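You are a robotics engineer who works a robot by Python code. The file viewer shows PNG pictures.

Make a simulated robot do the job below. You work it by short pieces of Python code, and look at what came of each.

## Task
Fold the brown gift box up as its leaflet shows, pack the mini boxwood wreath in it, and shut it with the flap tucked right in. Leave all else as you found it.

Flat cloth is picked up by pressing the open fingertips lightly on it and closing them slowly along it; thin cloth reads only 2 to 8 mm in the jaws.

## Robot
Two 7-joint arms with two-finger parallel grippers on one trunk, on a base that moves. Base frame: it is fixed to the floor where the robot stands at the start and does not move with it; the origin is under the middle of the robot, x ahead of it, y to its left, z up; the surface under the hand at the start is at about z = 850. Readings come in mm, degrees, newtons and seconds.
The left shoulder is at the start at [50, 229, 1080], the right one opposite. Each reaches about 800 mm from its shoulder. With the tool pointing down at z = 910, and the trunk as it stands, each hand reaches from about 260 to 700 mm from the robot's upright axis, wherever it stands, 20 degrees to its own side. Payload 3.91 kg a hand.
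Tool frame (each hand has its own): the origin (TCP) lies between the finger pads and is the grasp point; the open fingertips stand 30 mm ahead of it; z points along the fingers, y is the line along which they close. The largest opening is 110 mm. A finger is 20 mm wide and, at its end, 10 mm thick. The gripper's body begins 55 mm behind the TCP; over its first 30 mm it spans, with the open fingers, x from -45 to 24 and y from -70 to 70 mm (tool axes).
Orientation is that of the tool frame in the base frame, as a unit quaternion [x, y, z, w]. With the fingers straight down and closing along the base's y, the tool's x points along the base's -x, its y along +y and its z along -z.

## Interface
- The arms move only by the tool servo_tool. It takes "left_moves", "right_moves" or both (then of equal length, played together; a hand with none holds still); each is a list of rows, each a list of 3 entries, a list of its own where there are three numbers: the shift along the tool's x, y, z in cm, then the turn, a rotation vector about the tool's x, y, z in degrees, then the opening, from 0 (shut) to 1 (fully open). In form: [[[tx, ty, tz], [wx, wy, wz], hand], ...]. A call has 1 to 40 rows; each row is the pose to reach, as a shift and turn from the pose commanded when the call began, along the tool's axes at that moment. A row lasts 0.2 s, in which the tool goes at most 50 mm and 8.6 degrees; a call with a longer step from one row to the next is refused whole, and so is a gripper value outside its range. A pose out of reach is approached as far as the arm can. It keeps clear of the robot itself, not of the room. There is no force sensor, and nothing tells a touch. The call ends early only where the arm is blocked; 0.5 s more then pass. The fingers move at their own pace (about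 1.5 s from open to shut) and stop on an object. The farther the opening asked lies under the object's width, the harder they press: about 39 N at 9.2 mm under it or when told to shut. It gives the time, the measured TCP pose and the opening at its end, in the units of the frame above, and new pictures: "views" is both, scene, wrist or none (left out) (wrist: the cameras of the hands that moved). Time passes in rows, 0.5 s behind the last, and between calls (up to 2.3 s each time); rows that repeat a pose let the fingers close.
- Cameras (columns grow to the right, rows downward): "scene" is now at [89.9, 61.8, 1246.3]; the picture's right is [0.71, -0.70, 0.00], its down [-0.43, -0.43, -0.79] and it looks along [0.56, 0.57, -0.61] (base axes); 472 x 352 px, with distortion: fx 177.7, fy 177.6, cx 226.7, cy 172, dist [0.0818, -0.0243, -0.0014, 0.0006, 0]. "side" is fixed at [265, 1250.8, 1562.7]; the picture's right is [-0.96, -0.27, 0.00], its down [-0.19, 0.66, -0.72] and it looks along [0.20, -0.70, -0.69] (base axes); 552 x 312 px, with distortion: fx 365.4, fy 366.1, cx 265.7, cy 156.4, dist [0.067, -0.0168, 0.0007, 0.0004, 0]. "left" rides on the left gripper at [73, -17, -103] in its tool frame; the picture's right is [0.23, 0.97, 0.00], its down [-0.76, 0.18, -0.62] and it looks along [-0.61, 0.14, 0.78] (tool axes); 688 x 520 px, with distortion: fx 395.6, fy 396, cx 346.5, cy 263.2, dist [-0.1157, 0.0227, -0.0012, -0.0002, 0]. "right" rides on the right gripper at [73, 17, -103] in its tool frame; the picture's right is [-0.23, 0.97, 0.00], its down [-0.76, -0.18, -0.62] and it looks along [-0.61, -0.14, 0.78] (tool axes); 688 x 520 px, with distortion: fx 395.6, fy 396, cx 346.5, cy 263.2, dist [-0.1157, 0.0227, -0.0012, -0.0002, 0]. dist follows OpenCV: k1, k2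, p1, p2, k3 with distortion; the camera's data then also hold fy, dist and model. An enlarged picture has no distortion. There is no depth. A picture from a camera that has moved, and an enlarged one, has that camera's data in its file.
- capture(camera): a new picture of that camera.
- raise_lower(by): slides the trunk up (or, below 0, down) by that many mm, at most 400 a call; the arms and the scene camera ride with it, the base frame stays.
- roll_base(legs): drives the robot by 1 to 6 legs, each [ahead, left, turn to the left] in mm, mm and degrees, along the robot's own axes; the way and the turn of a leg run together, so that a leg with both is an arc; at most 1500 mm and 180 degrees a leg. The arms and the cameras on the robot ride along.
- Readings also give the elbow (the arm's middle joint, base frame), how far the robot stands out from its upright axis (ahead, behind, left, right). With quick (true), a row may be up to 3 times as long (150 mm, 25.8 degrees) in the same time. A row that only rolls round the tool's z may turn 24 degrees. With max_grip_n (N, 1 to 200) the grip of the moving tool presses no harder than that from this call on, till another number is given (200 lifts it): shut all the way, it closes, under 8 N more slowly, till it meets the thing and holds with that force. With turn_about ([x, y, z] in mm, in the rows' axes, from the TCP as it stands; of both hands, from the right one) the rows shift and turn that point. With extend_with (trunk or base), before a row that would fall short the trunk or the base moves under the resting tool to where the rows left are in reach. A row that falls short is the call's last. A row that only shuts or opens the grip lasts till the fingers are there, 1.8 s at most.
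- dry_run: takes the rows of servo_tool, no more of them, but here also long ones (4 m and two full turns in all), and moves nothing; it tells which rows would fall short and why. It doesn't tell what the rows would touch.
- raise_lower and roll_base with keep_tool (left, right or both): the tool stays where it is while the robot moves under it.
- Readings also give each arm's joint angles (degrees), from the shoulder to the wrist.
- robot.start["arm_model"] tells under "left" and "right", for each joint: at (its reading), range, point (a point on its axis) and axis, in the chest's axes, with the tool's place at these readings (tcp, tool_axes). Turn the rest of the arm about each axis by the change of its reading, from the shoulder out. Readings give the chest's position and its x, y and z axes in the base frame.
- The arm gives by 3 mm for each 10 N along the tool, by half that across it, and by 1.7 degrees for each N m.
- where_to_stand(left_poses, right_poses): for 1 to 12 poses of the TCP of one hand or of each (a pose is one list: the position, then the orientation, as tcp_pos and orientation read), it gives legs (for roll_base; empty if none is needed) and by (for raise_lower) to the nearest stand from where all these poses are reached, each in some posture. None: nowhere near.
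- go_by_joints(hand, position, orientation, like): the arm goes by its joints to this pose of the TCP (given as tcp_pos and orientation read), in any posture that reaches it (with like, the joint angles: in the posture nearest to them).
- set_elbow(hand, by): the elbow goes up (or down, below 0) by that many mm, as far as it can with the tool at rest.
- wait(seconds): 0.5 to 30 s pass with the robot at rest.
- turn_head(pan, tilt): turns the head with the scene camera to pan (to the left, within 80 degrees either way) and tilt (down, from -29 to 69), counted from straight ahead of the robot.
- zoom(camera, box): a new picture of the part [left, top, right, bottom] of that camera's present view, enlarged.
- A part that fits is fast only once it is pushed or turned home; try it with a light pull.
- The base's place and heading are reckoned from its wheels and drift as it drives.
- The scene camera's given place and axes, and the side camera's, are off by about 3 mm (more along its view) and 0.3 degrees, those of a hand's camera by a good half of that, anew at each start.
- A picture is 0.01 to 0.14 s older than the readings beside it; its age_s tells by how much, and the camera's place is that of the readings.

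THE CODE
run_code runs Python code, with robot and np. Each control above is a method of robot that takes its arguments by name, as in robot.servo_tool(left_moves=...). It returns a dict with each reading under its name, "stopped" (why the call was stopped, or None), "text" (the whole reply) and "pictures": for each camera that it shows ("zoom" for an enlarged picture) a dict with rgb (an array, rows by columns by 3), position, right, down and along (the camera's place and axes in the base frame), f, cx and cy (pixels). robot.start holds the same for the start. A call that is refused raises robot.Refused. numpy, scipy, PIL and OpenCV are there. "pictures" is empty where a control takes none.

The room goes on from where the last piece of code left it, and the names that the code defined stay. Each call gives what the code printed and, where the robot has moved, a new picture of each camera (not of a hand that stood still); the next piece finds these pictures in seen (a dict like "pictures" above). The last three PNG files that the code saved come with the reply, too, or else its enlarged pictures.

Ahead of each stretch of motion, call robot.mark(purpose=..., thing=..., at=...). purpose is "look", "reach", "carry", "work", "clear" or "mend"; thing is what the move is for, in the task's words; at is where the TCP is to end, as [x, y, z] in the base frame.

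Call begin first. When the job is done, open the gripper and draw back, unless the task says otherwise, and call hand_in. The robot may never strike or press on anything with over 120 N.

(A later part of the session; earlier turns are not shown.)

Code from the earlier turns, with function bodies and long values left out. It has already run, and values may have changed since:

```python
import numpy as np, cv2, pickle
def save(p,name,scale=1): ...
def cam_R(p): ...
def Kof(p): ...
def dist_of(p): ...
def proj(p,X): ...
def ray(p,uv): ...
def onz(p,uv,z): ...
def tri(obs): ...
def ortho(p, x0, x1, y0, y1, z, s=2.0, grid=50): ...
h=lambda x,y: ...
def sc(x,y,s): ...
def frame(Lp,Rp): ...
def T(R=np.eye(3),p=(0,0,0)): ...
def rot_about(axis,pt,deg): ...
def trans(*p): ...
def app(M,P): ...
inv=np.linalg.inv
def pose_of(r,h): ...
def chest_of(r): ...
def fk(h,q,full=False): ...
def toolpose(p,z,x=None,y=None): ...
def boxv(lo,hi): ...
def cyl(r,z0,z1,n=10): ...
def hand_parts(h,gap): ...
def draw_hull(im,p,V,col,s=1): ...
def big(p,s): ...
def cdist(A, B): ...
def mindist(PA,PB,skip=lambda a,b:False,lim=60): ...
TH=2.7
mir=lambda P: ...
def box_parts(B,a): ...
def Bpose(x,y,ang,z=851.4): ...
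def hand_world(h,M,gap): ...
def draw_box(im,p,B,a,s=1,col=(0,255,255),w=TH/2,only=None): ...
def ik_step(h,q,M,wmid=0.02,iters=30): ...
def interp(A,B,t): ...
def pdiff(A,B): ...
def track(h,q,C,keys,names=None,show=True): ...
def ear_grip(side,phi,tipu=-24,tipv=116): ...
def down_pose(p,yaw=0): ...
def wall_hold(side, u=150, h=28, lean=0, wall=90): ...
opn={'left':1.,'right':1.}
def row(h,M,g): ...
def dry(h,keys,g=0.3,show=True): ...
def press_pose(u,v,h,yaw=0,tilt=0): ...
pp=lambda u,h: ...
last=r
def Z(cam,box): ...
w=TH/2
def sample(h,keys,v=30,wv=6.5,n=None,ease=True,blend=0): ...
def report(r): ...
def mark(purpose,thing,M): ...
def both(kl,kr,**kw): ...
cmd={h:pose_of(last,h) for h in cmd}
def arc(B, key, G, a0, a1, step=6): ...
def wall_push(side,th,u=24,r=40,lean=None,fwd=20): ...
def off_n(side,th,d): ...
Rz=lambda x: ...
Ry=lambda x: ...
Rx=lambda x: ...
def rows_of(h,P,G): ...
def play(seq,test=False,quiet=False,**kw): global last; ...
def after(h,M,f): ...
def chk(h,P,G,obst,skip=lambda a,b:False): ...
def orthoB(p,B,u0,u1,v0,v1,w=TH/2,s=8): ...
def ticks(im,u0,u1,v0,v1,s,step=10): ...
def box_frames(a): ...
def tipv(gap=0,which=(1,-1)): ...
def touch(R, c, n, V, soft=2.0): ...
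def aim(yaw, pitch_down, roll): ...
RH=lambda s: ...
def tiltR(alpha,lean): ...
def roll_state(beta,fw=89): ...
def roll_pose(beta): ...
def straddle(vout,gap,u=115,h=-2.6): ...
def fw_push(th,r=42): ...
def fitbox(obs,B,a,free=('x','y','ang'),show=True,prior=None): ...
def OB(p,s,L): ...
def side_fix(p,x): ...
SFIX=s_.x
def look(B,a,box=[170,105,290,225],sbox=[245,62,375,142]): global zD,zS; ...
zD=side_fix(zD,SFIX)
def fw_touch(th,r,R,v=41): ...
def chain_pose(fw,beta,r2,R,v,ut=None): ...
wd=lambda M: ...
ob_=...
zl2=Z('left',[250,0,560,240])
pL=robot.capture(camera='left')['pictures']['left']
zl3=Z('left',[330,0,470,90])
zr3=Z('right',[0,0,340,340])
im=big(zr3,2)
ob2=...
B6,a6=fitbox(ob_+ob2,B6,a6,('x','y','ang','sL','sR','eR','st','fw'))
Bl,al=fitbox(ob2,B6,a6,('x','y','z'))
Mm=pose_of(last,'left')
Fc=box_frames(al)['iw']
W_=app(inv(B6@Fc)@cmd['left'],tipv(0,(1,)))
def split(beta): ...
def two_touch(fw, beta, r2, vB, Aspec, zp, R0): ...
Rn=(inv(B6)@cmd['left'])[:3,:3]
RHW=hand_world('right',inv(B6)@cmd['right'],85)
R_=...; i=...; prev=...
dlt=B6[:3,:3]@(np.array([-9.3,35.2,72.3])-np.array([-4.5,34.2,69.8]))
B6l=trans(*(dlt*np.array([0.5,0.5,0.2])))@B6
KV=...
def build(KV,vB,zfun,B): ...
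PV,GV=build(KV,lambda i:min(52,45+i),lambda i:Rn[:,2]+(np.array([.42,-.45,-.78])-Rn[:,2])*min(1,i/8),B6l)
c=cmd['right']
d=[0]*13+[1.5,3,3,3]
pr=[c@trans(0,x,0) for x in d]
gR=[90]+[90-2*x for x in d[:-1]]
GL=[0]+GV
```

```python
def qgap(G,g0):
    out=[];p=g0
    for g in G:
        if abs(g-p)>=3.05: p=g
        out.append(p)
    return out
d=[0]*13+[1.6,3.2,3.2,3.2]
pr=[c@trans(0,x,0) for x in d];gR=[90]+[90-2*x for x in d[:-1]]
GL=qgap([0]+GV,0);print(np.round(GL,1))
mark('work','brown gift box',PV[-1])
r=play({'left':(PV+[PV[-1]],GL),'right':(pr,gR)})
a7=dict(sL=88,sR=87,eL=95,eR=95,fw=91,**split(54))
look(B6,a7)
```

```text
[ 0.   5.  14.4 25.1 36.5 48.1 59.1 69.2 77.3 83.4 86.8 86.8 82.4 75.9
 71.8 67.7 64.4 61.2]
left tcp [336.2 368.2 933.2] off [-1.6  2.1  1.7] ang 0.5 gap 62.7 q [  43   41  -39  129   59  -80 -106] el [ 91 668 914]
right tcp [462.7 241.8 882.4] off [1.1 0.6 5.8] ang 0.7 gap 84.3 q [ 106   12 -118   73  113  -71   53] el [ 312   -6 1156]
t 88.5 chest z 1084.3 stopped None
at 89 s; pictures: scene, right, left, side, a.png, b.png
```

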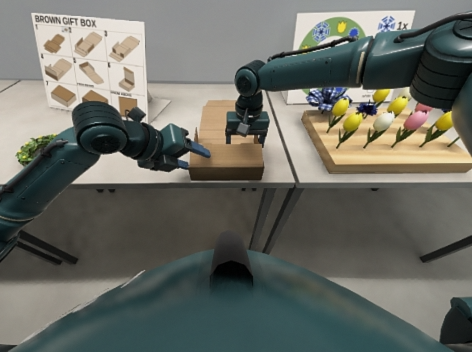

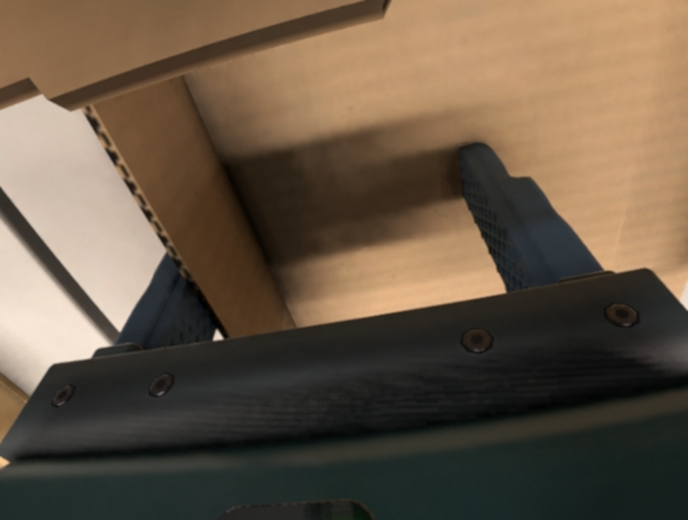

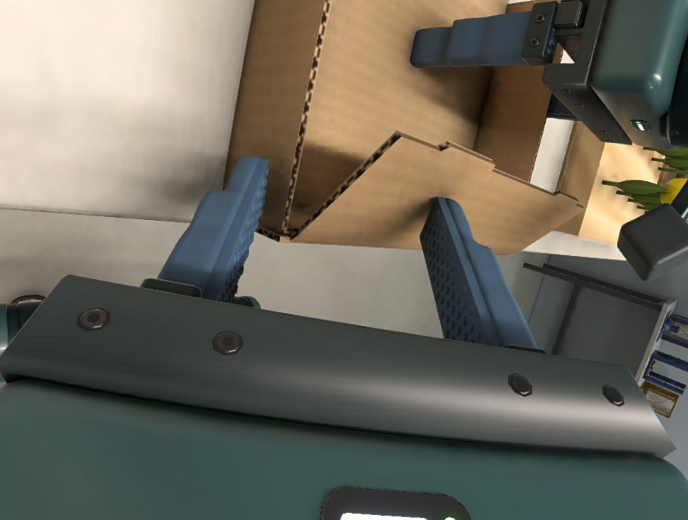

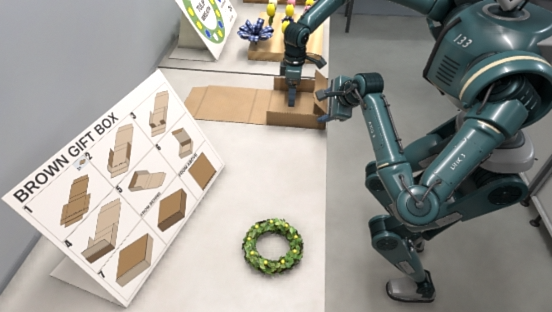

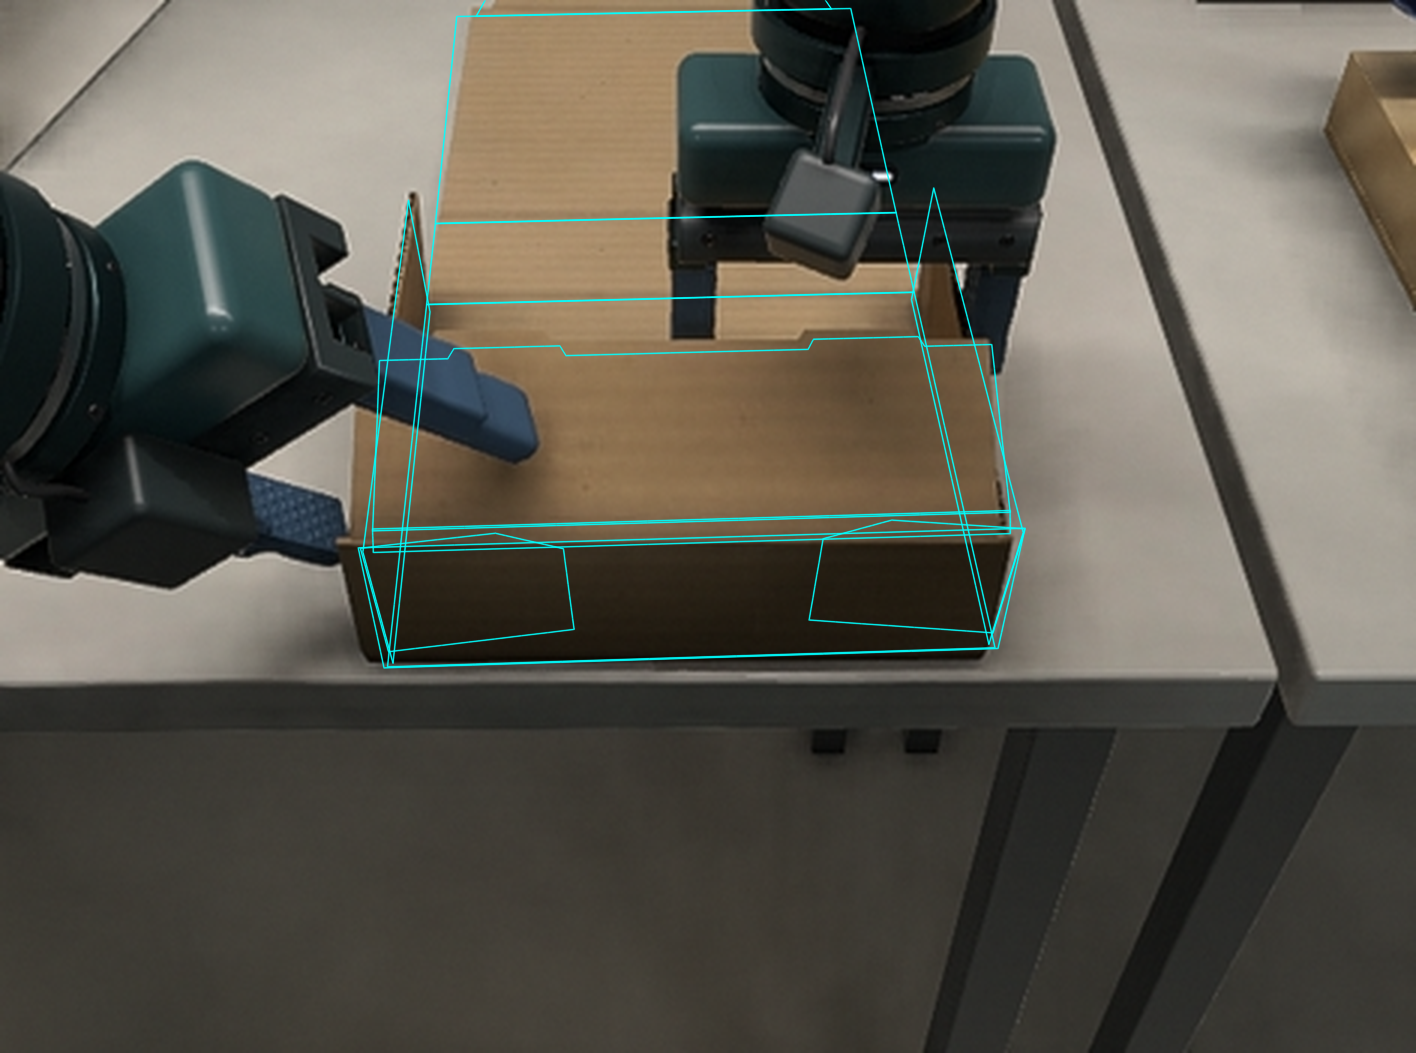

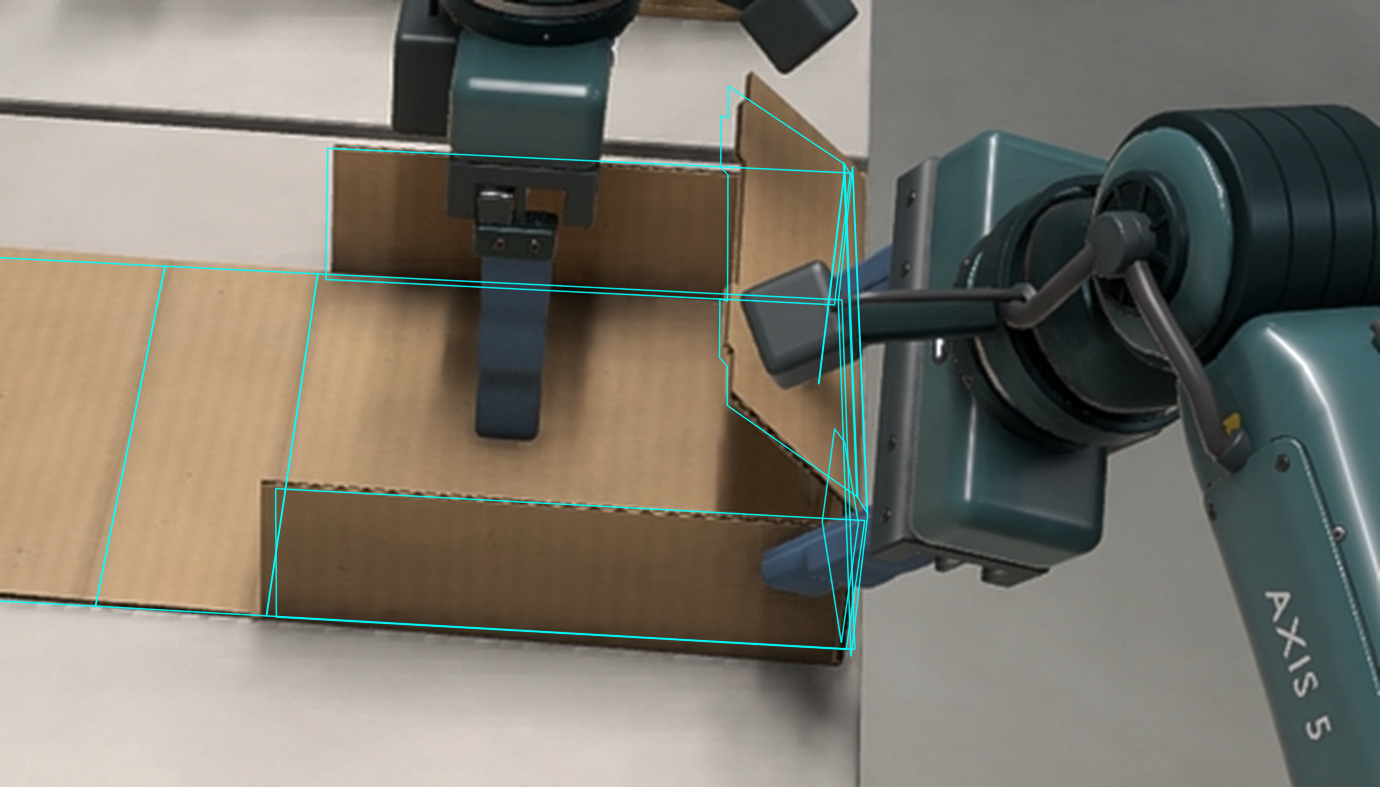

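```python
zl2=Z('left',[230,110,450,275]);save(zl2,'c.png',2)
ob_=OB(zS,3,[((990,341),'iw',(-110.4,-90.5,-w)),((471,9),'lid',(409,96.5,w)),((985,657),'fw',(0,-97,-w)),((366,661),'fw',(0,97,-w)),((805,331),'iw',(-113.4,-37.5,0)),((413,193),'sL',(180,147.3,0)),((337,540),'fw',(-54,97.4,0)),((1012,539),'fw',(-54,-97.4,0))])+OB(zD,2.5,[((262,481),'sL',(180,147.3,0)),((335,146),'sR',(180,-147.3,0)),((751,73),'iw',(-110.4,-90.5,-w)),((731,396),'iw',(-110.4,90.5,0)),((840,664),'fw',(0,97,0))])
B7,a7=fitbox(ob_,B6,dict(a7,iw=18),('x','y','ang','sL','sR','st','fw'))
im=big(zl2,2);draw_box(im,zl2,B7,a7,2,w=0,only=['fw','st','iw','eL','sL']);save(im,'b.png')
zz=side_fix(Z('side',[300,66,345,130]),SFIX);save(zz,'a.png',2.5)
```

```text
{'x': 346.5, 'y': 279.3, 'ang': 9.0, 'sL': 91.0, 'sR': 87.0, 'st': 29.5, 'fw': 90.5} res mm [1.1 1.3 0.9 1.3 0.8 0.5 1.4 1.1 0.8 1.  0.4 0.2 0.2]
at 89 s; pictures: c.png, b.png, a.png
```

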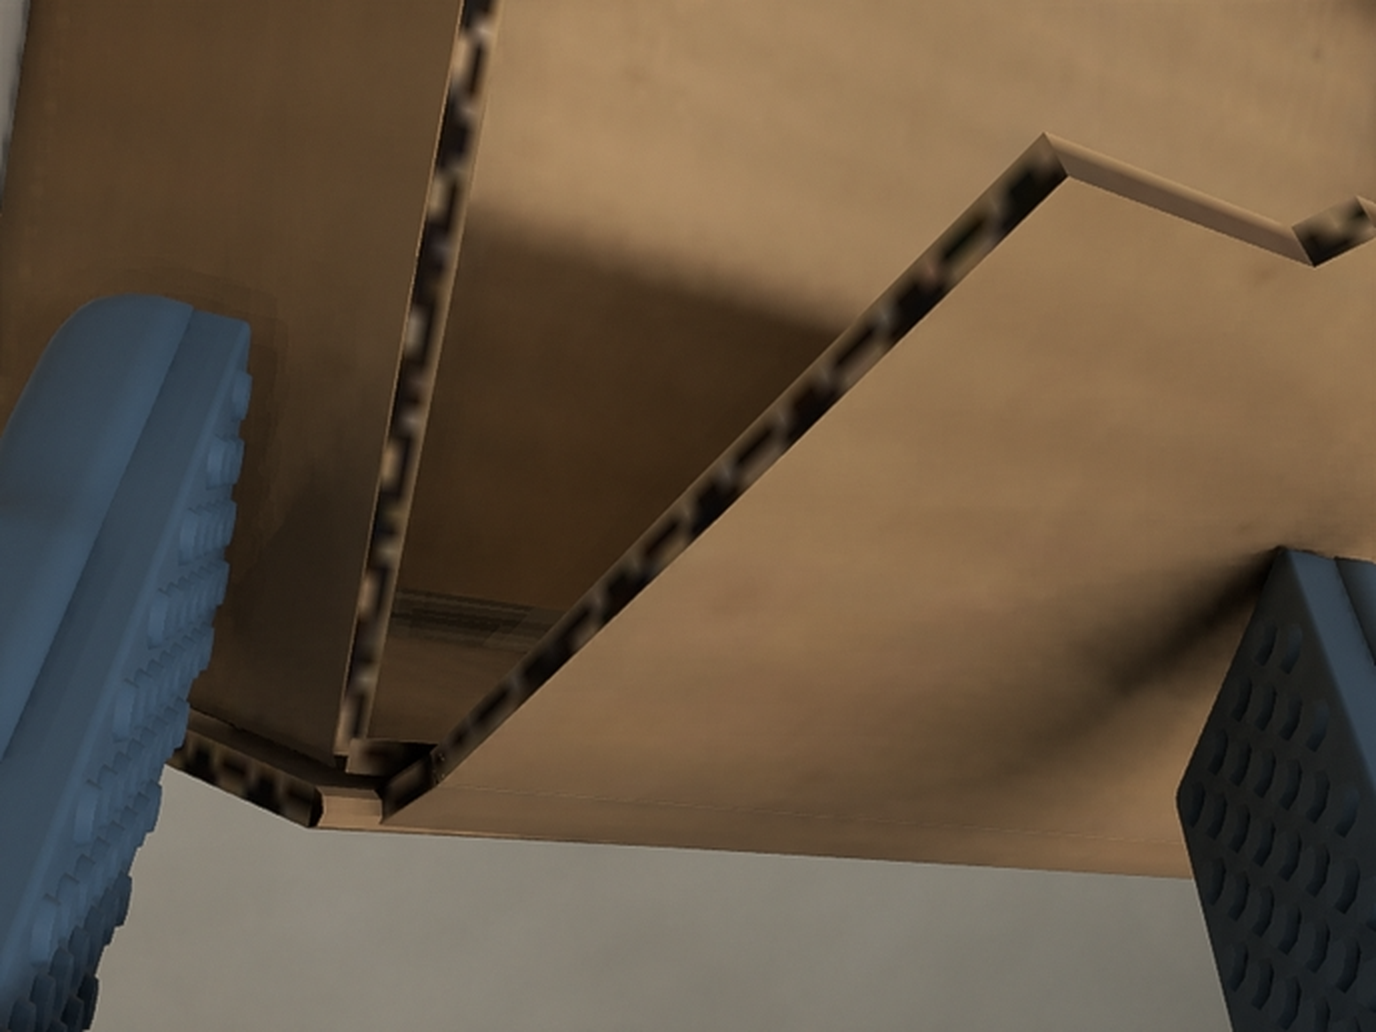

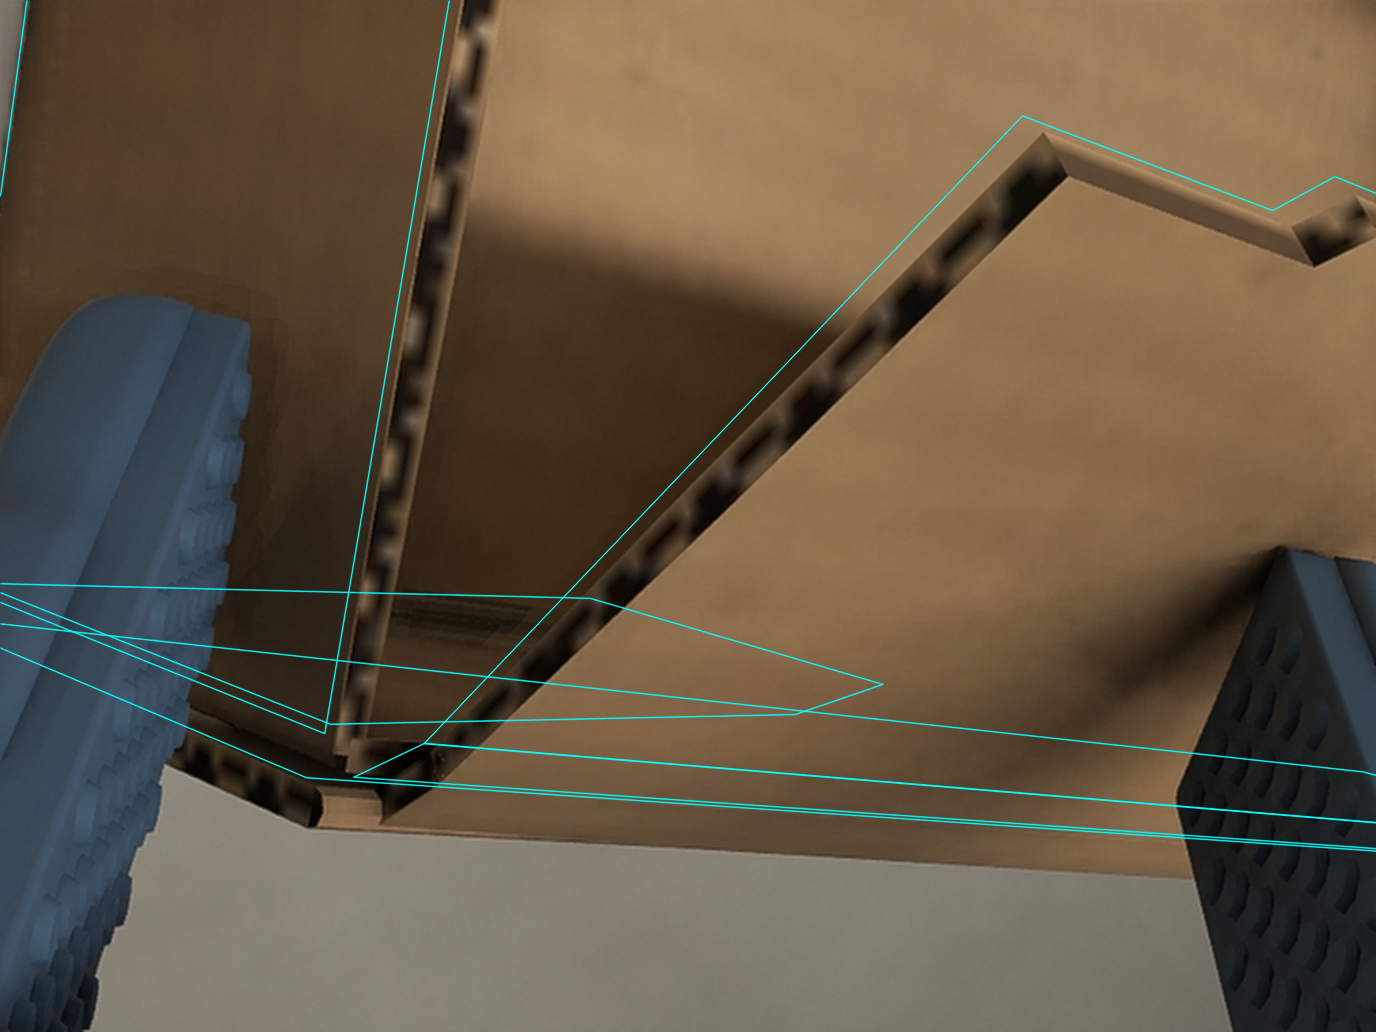

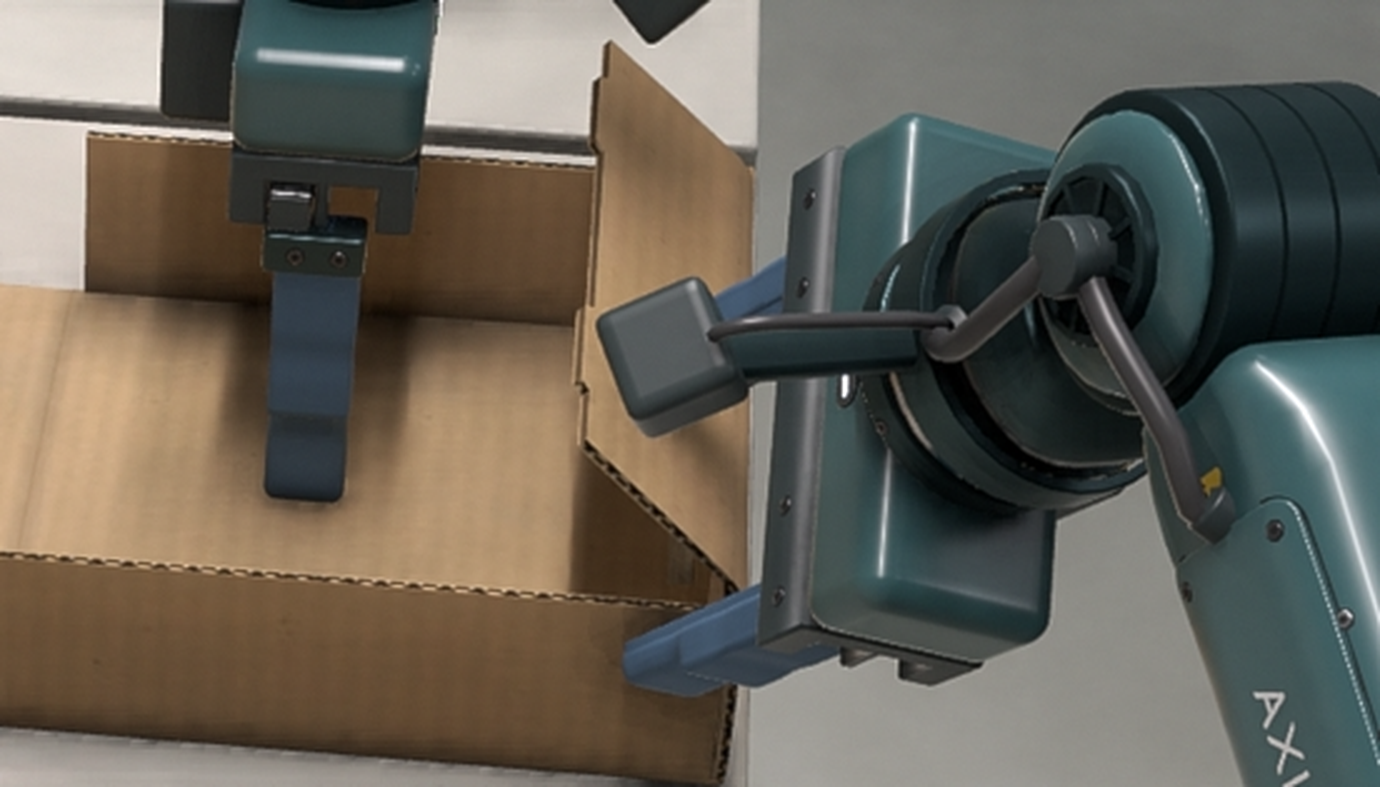

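```python
ob2=OB(zl2,2,[((1068,176),'iw',(-110.4,90.5,-w)),((1045,133),'iw',(-110.4,90.5,w)),((1315,266),'iw',(-110.4,70.5,-w)),((312,826),'fw',(-52.8,97.4,-w)),((383,822),'st',(-52.8,93.3,-w)),((441,783),'iw',(-59.8,93,-w)),((335,752),'sL',(3,147,-w))])
Bl,al=fitbox(ob2,B7,a7,('x','y','z','st','iw'))
Mm=pose_of(last,'left');g_=last['left_finger_gap']
W_=app(inv(Bl@box_frames(al)['iw'])@Mm,tipv(g_,(1,)));print('B in iw',W_[W_[:,2].argmax()].round(1))
W_=app(inv(Bl@box_frames(al)['sL'])@Mm,tipv(g_,(-1,)));print('A in sL',W_[W_[:,2].argmax()].round(1))
B7l=Bl.copy();B7l[:3,3]+=cmd['left'][:3,3]-Mm[:3,3];print(B7l[:3,3].round(1))
def split(beta): 
    st=np.interp(beta,[0,8,47,90,180],[0,7,29,50,92]);return dict(st=st,iw=beta-st)
Rn=(inv(B7l)@cmd['left'])[:3,:3]
KV=[(90.3,b,34,('wall',(s,u,hh))) for b,s,u,hh in ((53,89.5,17,38),(61,88.5,18,37),(69,88,19,36),(77,88,20,34),(85,88,21,33),(92,88,21,32))]
KV+=[(90,b,34,('free',p)) for b,p in ((95,(21,104,33)),(96,(14,107,34)),(97,(5,108,35)),(97,(-4,106,36)),(98,(-10,99,36)),(98,(-13,90,37)),(98,(-13,81,37)),(98,(-12,72,37)),(99,(-9,64,37)),(99,(-6.5,57,37)))]+[(90,100,34,('front',(-2.8,50,37)))]
PV,GV=build(KV,lambda i:50,lambda i:Rn[:,2]+(np.array([.4,-.12,-.9])-Rn[:,2])*min(1,(i+1)/17),B7l)
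```

```text
{'x': 345.2, 'y': 278.1, 'z': 852.6, 'st': 35.9, 'iw': 10.4} res mm [0.  0.  0.  0.2 0.3 0.6 0.5]
B in iw [-91.9  51.7  -1. ]
A in sL [  9.4 132.8  -2. ]
[346.8 276.  850.8]
0 53 [10. 90. 80.] 63.3 step [5.3 2.5] A [ 25. 100.  40.] (np.float64(0.0), 'f-tip', 'sL') 60
1 61 [14. 90. 79.] 62.8 step [3.8 3.9] A [ 27. 101.  39.] (np.float64(0.0), 'f-tip', 'sL') 60
2 69 [18. 90. 77.] 61.8 step [4.5 5. ] A [ 28. 102.  37.] (np.float64(0.0), 'f-tip', 'sL') 55.7
3 77 [22. 90. 75.] 61.2 step [4.4 4.6] A [ 29. 102.  35.] (np.float64(0.0), 'f-tip', 'sL') 53.2
4 85 [25. 89. 73.] 59.4 step [3.7 4. ] A [ 31. 103.  34.] (np.float64(0.0), 'f-tip', 'sL') 52.6
5 92 [26. 89. 71.] 57.9 step [2.6 3.2] A [ 31. 103.  32.] (np.float64(0.0), 'f-tip', 'sL') 53.4
6 95 [22. 87. 72.] 60.0 step [4.3 8.7] A [ 21. 104.  33.] (np.float64(0.0), 'f-tip', 'sL') 56.0
7 96 [20. 87. 73.] 64.3 step [2.9 5.3] A [ 14. 107.  34.] (np.float64(2.2), 'f-tip', 'sL') 53.2
8 97 [16. 86. 74.] 68.5 step [3.8 6.2] A [  5. 108.  35.] (np.float64(4.3), 'f-tip', 'fw') 50.9
9 97 [12. 85. 74.] 71.6 step [4.5 6.1] A [ -4. 106.  36.] (np.float64(7.7), 'f-tip', 'fw') 50.1
10 98 [ 9. 81. 74.] 70.4 step [4.9 6.5] A [-10.  99.  36.] (np.float64(7.5), 'f-tip', 'fw') 50.1
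11 98 [ 7. 76. 75.] 66.7 step [5.4 6.1] A [-13.  90.  37.] (np.float64(6.0), 'f-tip', 'fw') 49.7
12 98 [ 6. 71. 74.] 62.0 step [5.  5.5] A [-13.  81.  37.] (np.float64(6.7), 'f-tip', 'fw') 49.7
13 98 [ 6. 66. 74.] 57.3 step [5.2 5.7] A [-12.  72.  37.] (np.float64(6.5), 'f-tip', 'fw') 44.7
14 99 [ 6. 61. 73.] 51.9 step [4.8 5.5] A [-9. 64. 37.] (np.float64(4.4), 'f-tip', 'fw') 39.3
15 99 [ 7. 57. 73.] 48.4 step [4.4 5.6] A [-6. 57. 37.] (np.float64(2.8), 'f-tip', 'fw') 35.3
16 100 [ 6. 50. 72.] 45.7 step [7.1 9.4] A [-3. 47. 35.] (np.float64(1.2), 'f-tip', 'fw') 30.3
at 89 s; pictures: none, as the robot has not moved
```

```python
def split(beta): 
    st=np.interp(beta,[0,8,47,95,180],[0,7,35,63,93]);return dict(st=st,iw=beta-st)
KV=[(90.2,b,33,('wall',(s,u,hh))) for b,s,u,hh in ((52,90,12,37),(60,89,14,37),(68,88.5,16,36),(76,88.5,17,34),(84,88.5,18,33),(92,88.5,19,32))]
PV,GV=build(KV,lambda i:51,lambda i:Rn[:,2]+(np.array([.4,-.12,-.9])-Rn[:,2])*min(1,(i+1)/17),B7l)
GL=qgap([opn['left']*110]+GV,opn['left']*110);print(GL)
if play({'left':(PV+[PV[-1]],GL)},test=True):
    mark('work','brown gift box',PV[-1])
    r=play({'left':(PV+[PV[-1]],GL)})
    a8=dict(sL=88,sR=87,eL=90,eR=90,fw=90,**split(92));look(B7,a8)
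    zl2=Z('left',[230,100,470,280]);save(zl2,'c.png',2)
```

```text
0 52 [ 8. 90. 79.] 63.0 step [2.7 0.6] A [ 21. 100.  39.] (np.float64(0.0), 'f-tip', 'sL') 60
1 60 [11. 90. 79.] 61.9 step [3.9 3.4] A [ 23. 101.  39.] (np.float64(0.0), 'f-tip', 'sL') 60
2 68 [16. 90. 77.] 61.0 step [4.8 4.1] A [ 25. 102.  37.] (np.float64(0.0), 'f-tip', 'sL') 57.4
3 76 [20. 90. 75.] 60.4 step [4.5 4.9] A [ 26. 102.  35.] (np.float64(0.0), 'f-tip', 'sL') 54.9
4 84 [23. 90. 73.] 58.9 step [3.8 4.3] A [ 28. 103.  33.] (np.float64(0.0), 'f-tip', 'sL') 54.3
5 92 [25. 89. 71.] 56.8 step [3.3 3.4] A [ 29. 103.  32.] (np.float64(0.0), 'f-tip', 'sL') 55.1
[np.float64(61.19601381344696), np.float64(61.19601381344696), np.float64(61.19601381344696), np.float64(61.19601381344696), np.float64(61.19601381344696), np.float64(61.19601381344696), np.float64(56.84609375041198)]
dry: 7 rows; every row is in reach
left tcp [358.2 369.9 923.7] off [0.3 2.2 2. ] ang 0.4 gap 58.3 q [ 51  32 -45 122  54 -96 -89] el [139 634 927]
right tcp [463.  241.5 882.4] off [1.4 0.3 5.8] ang 0.7 gap 84.3 q [ 106   12 -118   73  113  -71   53] el [ 312   -6 1156]
t 90.4 chest z 1084.3 stopped None
at 90 s; pictures: scene, left, side, a.png, b.png, c.png
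```

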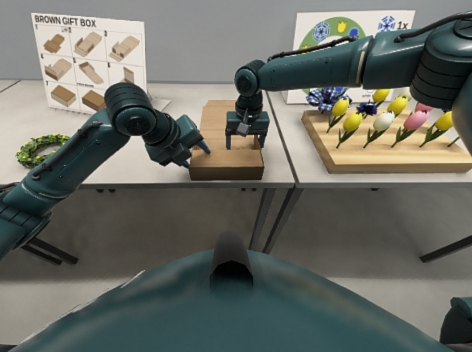

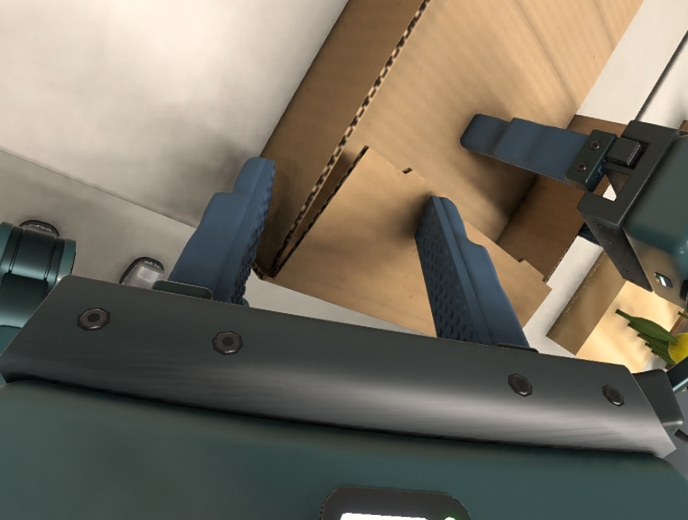

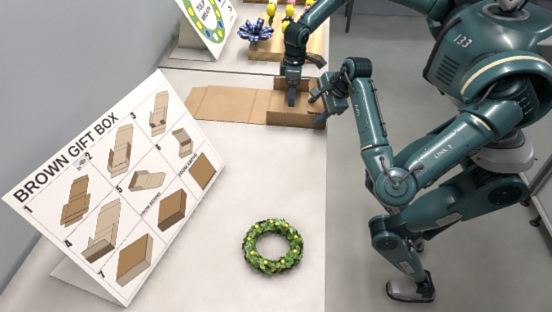

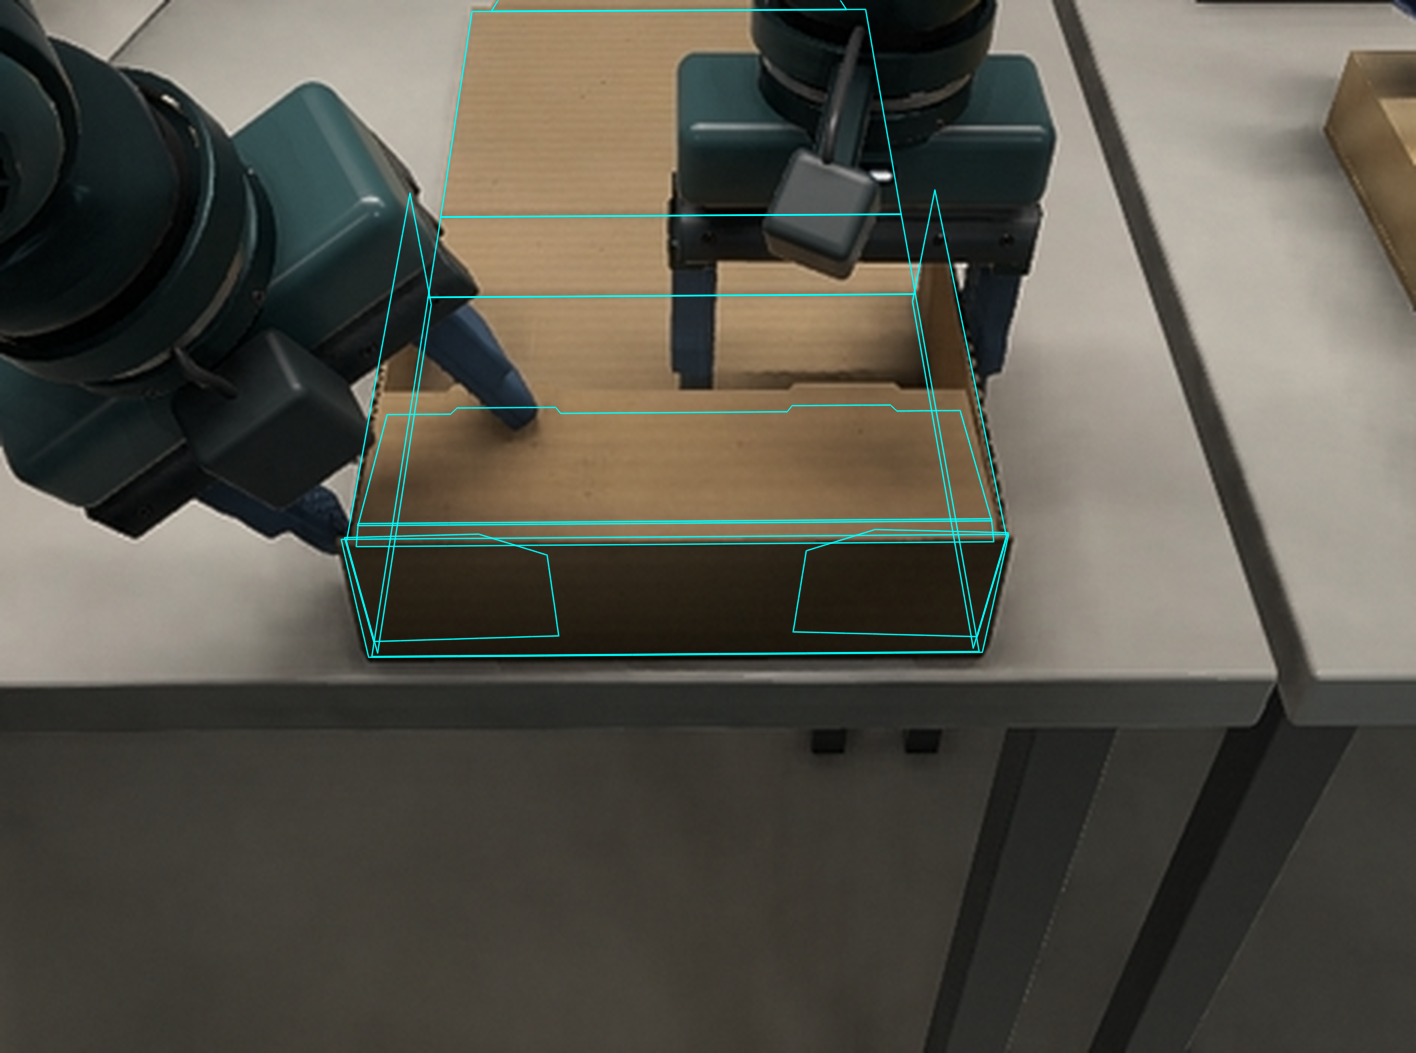

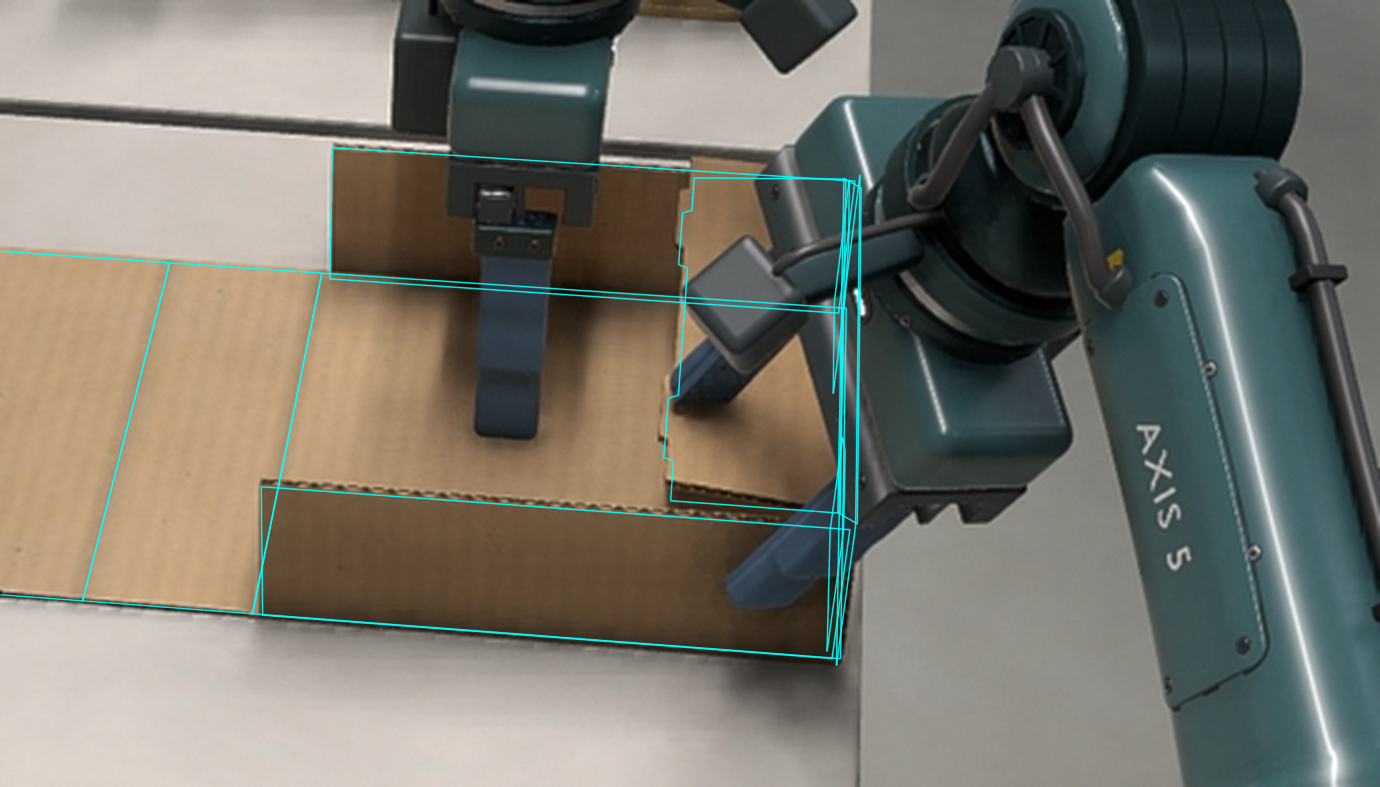

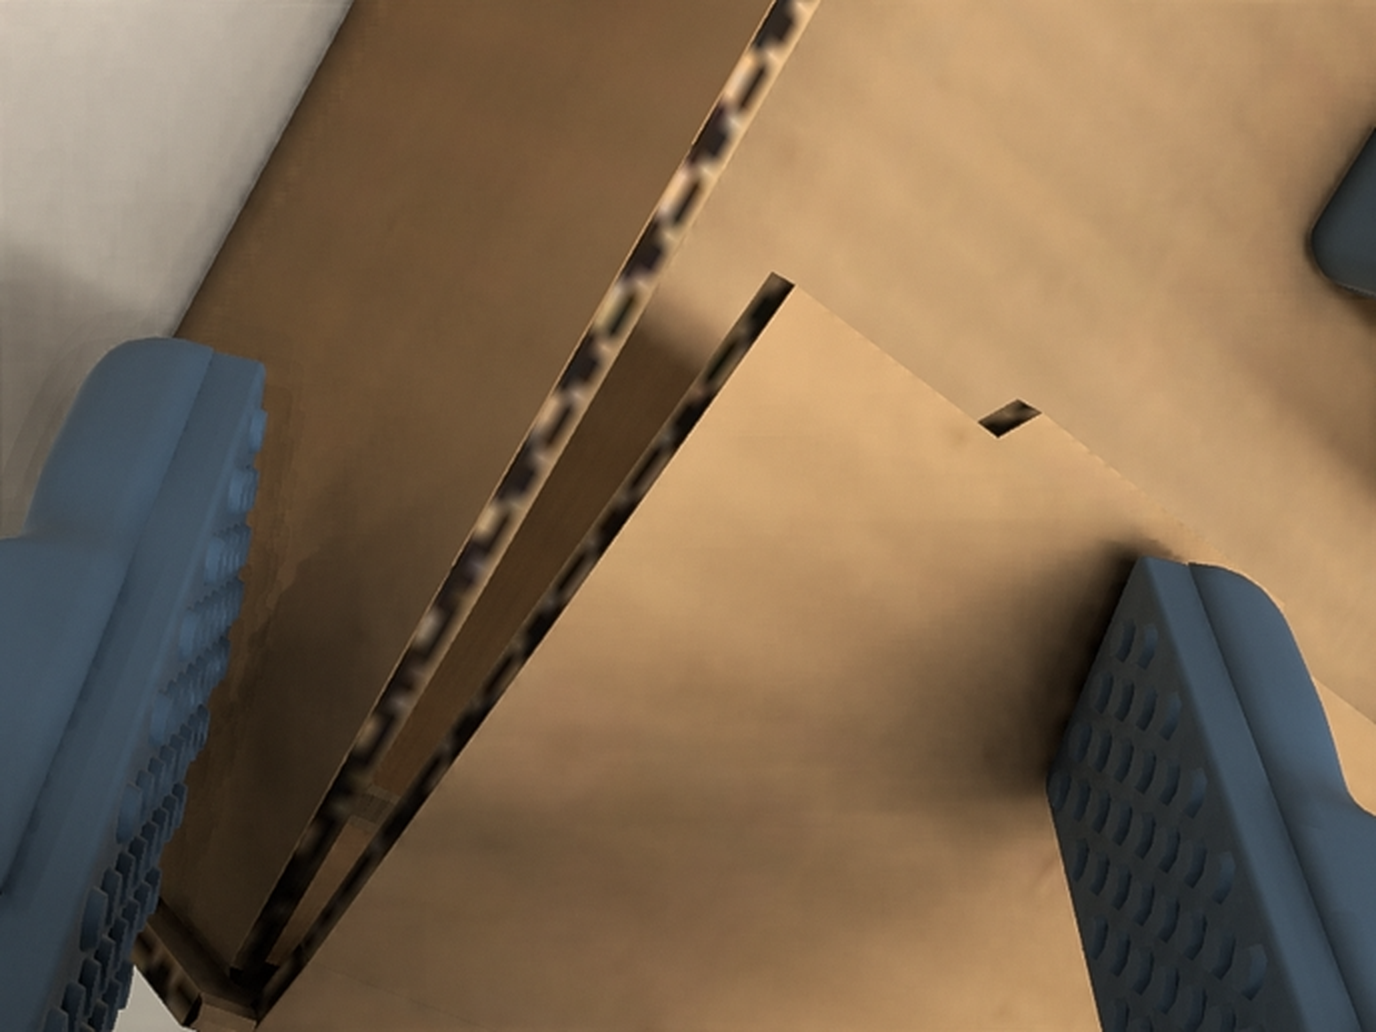

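```python
ob2=OB(zl2,2,[((794,285),'iw',(-110.4,90.5,-w)),((772,272),'iw',(-110.4,90.5,w)),((998,437),'iw',(-110.4,70.5,-w)),((1042,412),'iw',(-113.4,68.7,-w)),((231,968),'sL',(3,147,-w)),((190,1026),'fw',(-52.8,97.4,-w)),((258,1026),'st',(-52.8,93.3,-w))])
ob_=OB(zS,3,[((967,389),'iw',(-110.4,-90.5,-w)),((471,9),'lid',(409,96.5,w)),((985,657),'fw',(0,-97,-w)),((367,660),'fw',(0,97,-w)),((793,384),'iw',(-113.4,-37.5,-w)),((1010,536),'fw',(-54,-97.4,0))])+OB(zD,2.5,[((262,481),'sL',(180,147.3,0)),((335,146),'sR',(180,-147.3,0)),((692,157),'iw',(-110.4,-90.5,-w)),((667,481),'iw',(-110.4,90.5,-w)),((840,664),'fw',(0,97,0))])
B8,a8=fitbox(ob_,B7,dict(a8,st=55),('x','y','ang','sL','sR','iw','fw'))
Bl,al=fitbox(ob2,B8,a8,('x','y','z','st','iw'))
Mm=pose_of(last,'left');g_=last['left_finger_gap']
print(app(inv(Bl@box_frames(al)['iw'])@Mm,[(x,g_/2+y,30) for x in (-10,10) for y in (0,6.5)]).round(1))
B8l=Bl.copy();B8l[:3,3]+=cmd['left'][:3,3]-Mm[:3,3];print(B8l[:3,3].round(1),(inv(B8l)@cmd['left']).round(2))
```

```text
{'x': 346.6, 'y': 279.0, 'ang': 9.0, 'sL': 92.2, 'sR': 87.5, 'iw': 30.6, 'fw': 91.5} res mm [1.1 1.2 0.8 1.2 0.3 0.8 0.1 1.1 0.2 0.7 0.1]
{'x': 344.6, 'y': 277.6, 'z': 852.4, 'st': 96.4, 'iw': -16.6} res mm [0.1 0.1 0.1 0.1 0.4 0.4 0.1]
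[[ -93.2   50.7   -0.3]
 [ -95.7   45.4   -3. ]
 [-110.8   60.    -2.5]
 [-113.3   54.6   -5.2]]
[344.4 275.4 850.4] [[ 0.86  0.32  0.41 27.8 ]
 [ 0.46 -0.83 -0.32 89.04]
 [ 0.24  0.46 -0.85 71.28]
 [ 0.    0.    0.    1.  ]]
at 90 s; pictures: none, as the robot has not moved
```

```python
Bl,al=fitbox(ob2,B8,dict(a8,st=56),('x','y','z','iw'))
print(app(inv(Bl@box_frames(al)['iw'])@Mm,[(x,g_/2+y,30) for x in (-10,10) for y in (0,6.5)]).round(1))
B8l=Bl.copy();B8l[:3,3]+=cmd['left'][:3,3]-Mm[:3,3];print(B8l[:3,3].round(1))
def touch(R,c,n,V,soft=5.):
    W=V@R.T;d=W@n;wt=np.exp(-(d-d.min())/soft);q=(W*wt[:,None]).sum(0)/wt.sum();q+=n*(d.min()-q@n)
    return T(R,c-q)
Rn=(inv(B8l)@cmd['left'])[:3,:3]
KV=[(90.3,b,r2,('free',p)) for b,r2,p in ((84,40,(25,104,31)),(87,40,(18,107,32)),(90,39.5,(10,108,33)),(92,39.5,(2,108,34)),(94,39,(-5,105,34)),(95,39,(-10,99,35)),(96,39,(-13,91,35)),(97,38.5,(-13,83,35)),(98,38.5,(-12,75,35)),(99,38,(-10,68,35)),(100,38,(-7.5,62,35)),(101,38,(-5.5,56,35)))]+[(90,102,38,('front',(-3,52,35)))]
PV,GV=build(KV,lambda i:52,lambda i:Rn[:,2]+(np.array([.36,-.1,-.9])-Rn[:,2])*min(1,(i+1)/13),B8l)
GL=qgap([opn['left']*110]+GV,opn['left']*110);print(np.round(GL,1))
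play({'left':(PV+[PV[-1]],GL)},test=True)
```

```text
{'x': 345.0, 'y': 277.9, 'z': 852.8, 'iw': 29.3} res mm [0.1 0.1 0.1 0.2 0.2 0.6 0.5]
[[ -93.3   50.5    1.7]
 [ -95.6   45.1   -1.2]
 [-110.6   59.8   -2.1]
 [-112.9   54.4   -5. ]]
[344.8 275.7 850.8]
0 84 [23. 90. 72.] 63.2 step [4.3 4.2] A [ 25. 104.  31.] (np.float64(0.0), 'f-tip', 'sL') 54.2
1 87 [21. 89. 73.] 66.5 step [2.5 6.8] A [ 18. 107.  32.] (np.float64(2.4), 'f-tip', 'sL') 55.3
2 90 [18. 88. 73.] 69.4 step [3.2 6.6] A [ 10. 108.  33.] (np.float64(2.8), 'f-tip', 'sL') 55.1
3 92 [15. 86. 74.] 72.8 step [3.3 5.9] A [  2. 108.  34.] (np.float64(5.3), 'f-tip', 'fw') 52.1
4 94 [12. 84. 73.] 74.3 step [3.8 5.3] A [ -5. 105.  34.] (np.float64(7.7), 'f-tip', 'fw') 50.8
5 95 [10. 80. 74.] 73.3 step [4.2 5.7] A [-10.  99.  35.] (np.float64(7.8), 'f-tip', 'fw') 49.9
6 96 [ 9. 76. 73.] 70.8 step [4.6 5.9] A [-13.  91.  35.] (np.float64(6.6), 'f-tip', 'fw') 50.2
7 97 [ 8. 72. 73.] 66.3 step [4.2 5. ] A [-13.  83.  35.] (np.float64(7.0), 'f-tip', 'fw') 49.8
8 98 [ 8. 68. 72.] 62.0 step [4.3 5.4] A [-12.  75.  35.] (np.float64(6.8), 'f-tip', 'fw') 44.4
9 99 [ 9. 64. 72.] 57.3 step [3.9 4.9] A [-10.  68.  35.] (np.float64(5.6), 'f-tip', 'fw') 40.1
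10 100 [10. 60. 71.] 53.6 step [3.5 4.7] A [-7. 62. 35.] (np.float64(3.9), 'f-tip', 'fw') 36.4
11 101 [10. 57. 71.] 50.9 step [3.6 5.3] A [-5. 56. 35.] (np.float64(2.8), 'f-tip', 'fw') 33.2
12 102 [ 9. 53. 69.] 49.9 step [4.3 6.5] A [-3. 51. 32.] (np.float64(1.4), 'f-tip', 'fw') 31.6
[56.8 63.2 66.5 66.5 72.8 72.8 72.8 72.8 66.3 62.  57.3 53.6 53.6 49.9]
dry: 14 rows; every row is in reach
at 90 s; pictures: scene, side
```

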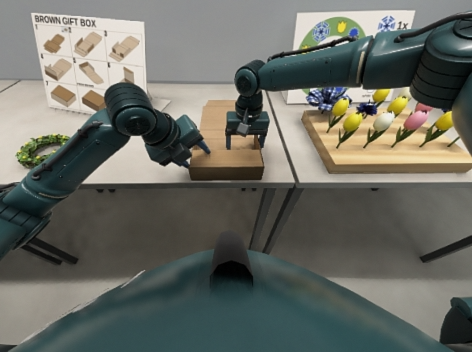

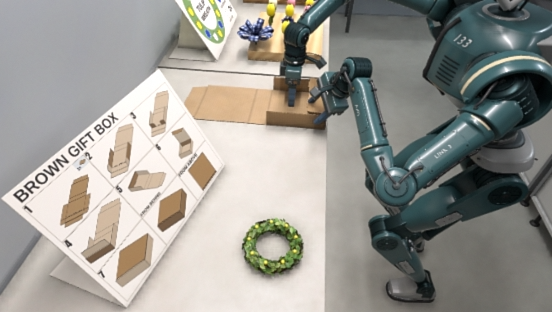

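```python
mark('work','brown gift box',PV[-1])
r=play({'left':(PV+[PV[-1]],GL)})
a9=dict(sL=87,sR=87,eL=90,eR=90,fw=90,**split(102));look(B8,a9)
zl2=Z('left',[200,20,560,300]);im=big(zl2,2);draw_box(im,zl2,B8,a9,2,w=0,only=['fw','st','iw','sL']);save(im,'c.png')
```

```text
left tcp [346.  330.3 919.9] off [0.7 0.4 0.5] ang 0.2 gap 50.1 q [  70   27  -67  118   59 -102  -11] el [195 608 996]
right tcp [462.3 240.6 881.8] off [ 0.7 -0.6  5.2] ang 0.7 gap 84.2 q [ 106   12 -118   73  113  -71   53] el [ 312   -6 1156]
t 94.3 chest z 1084.7 stopped None
at 94 s; pictures: scene, left, side, a.png, b.png, c.png
```

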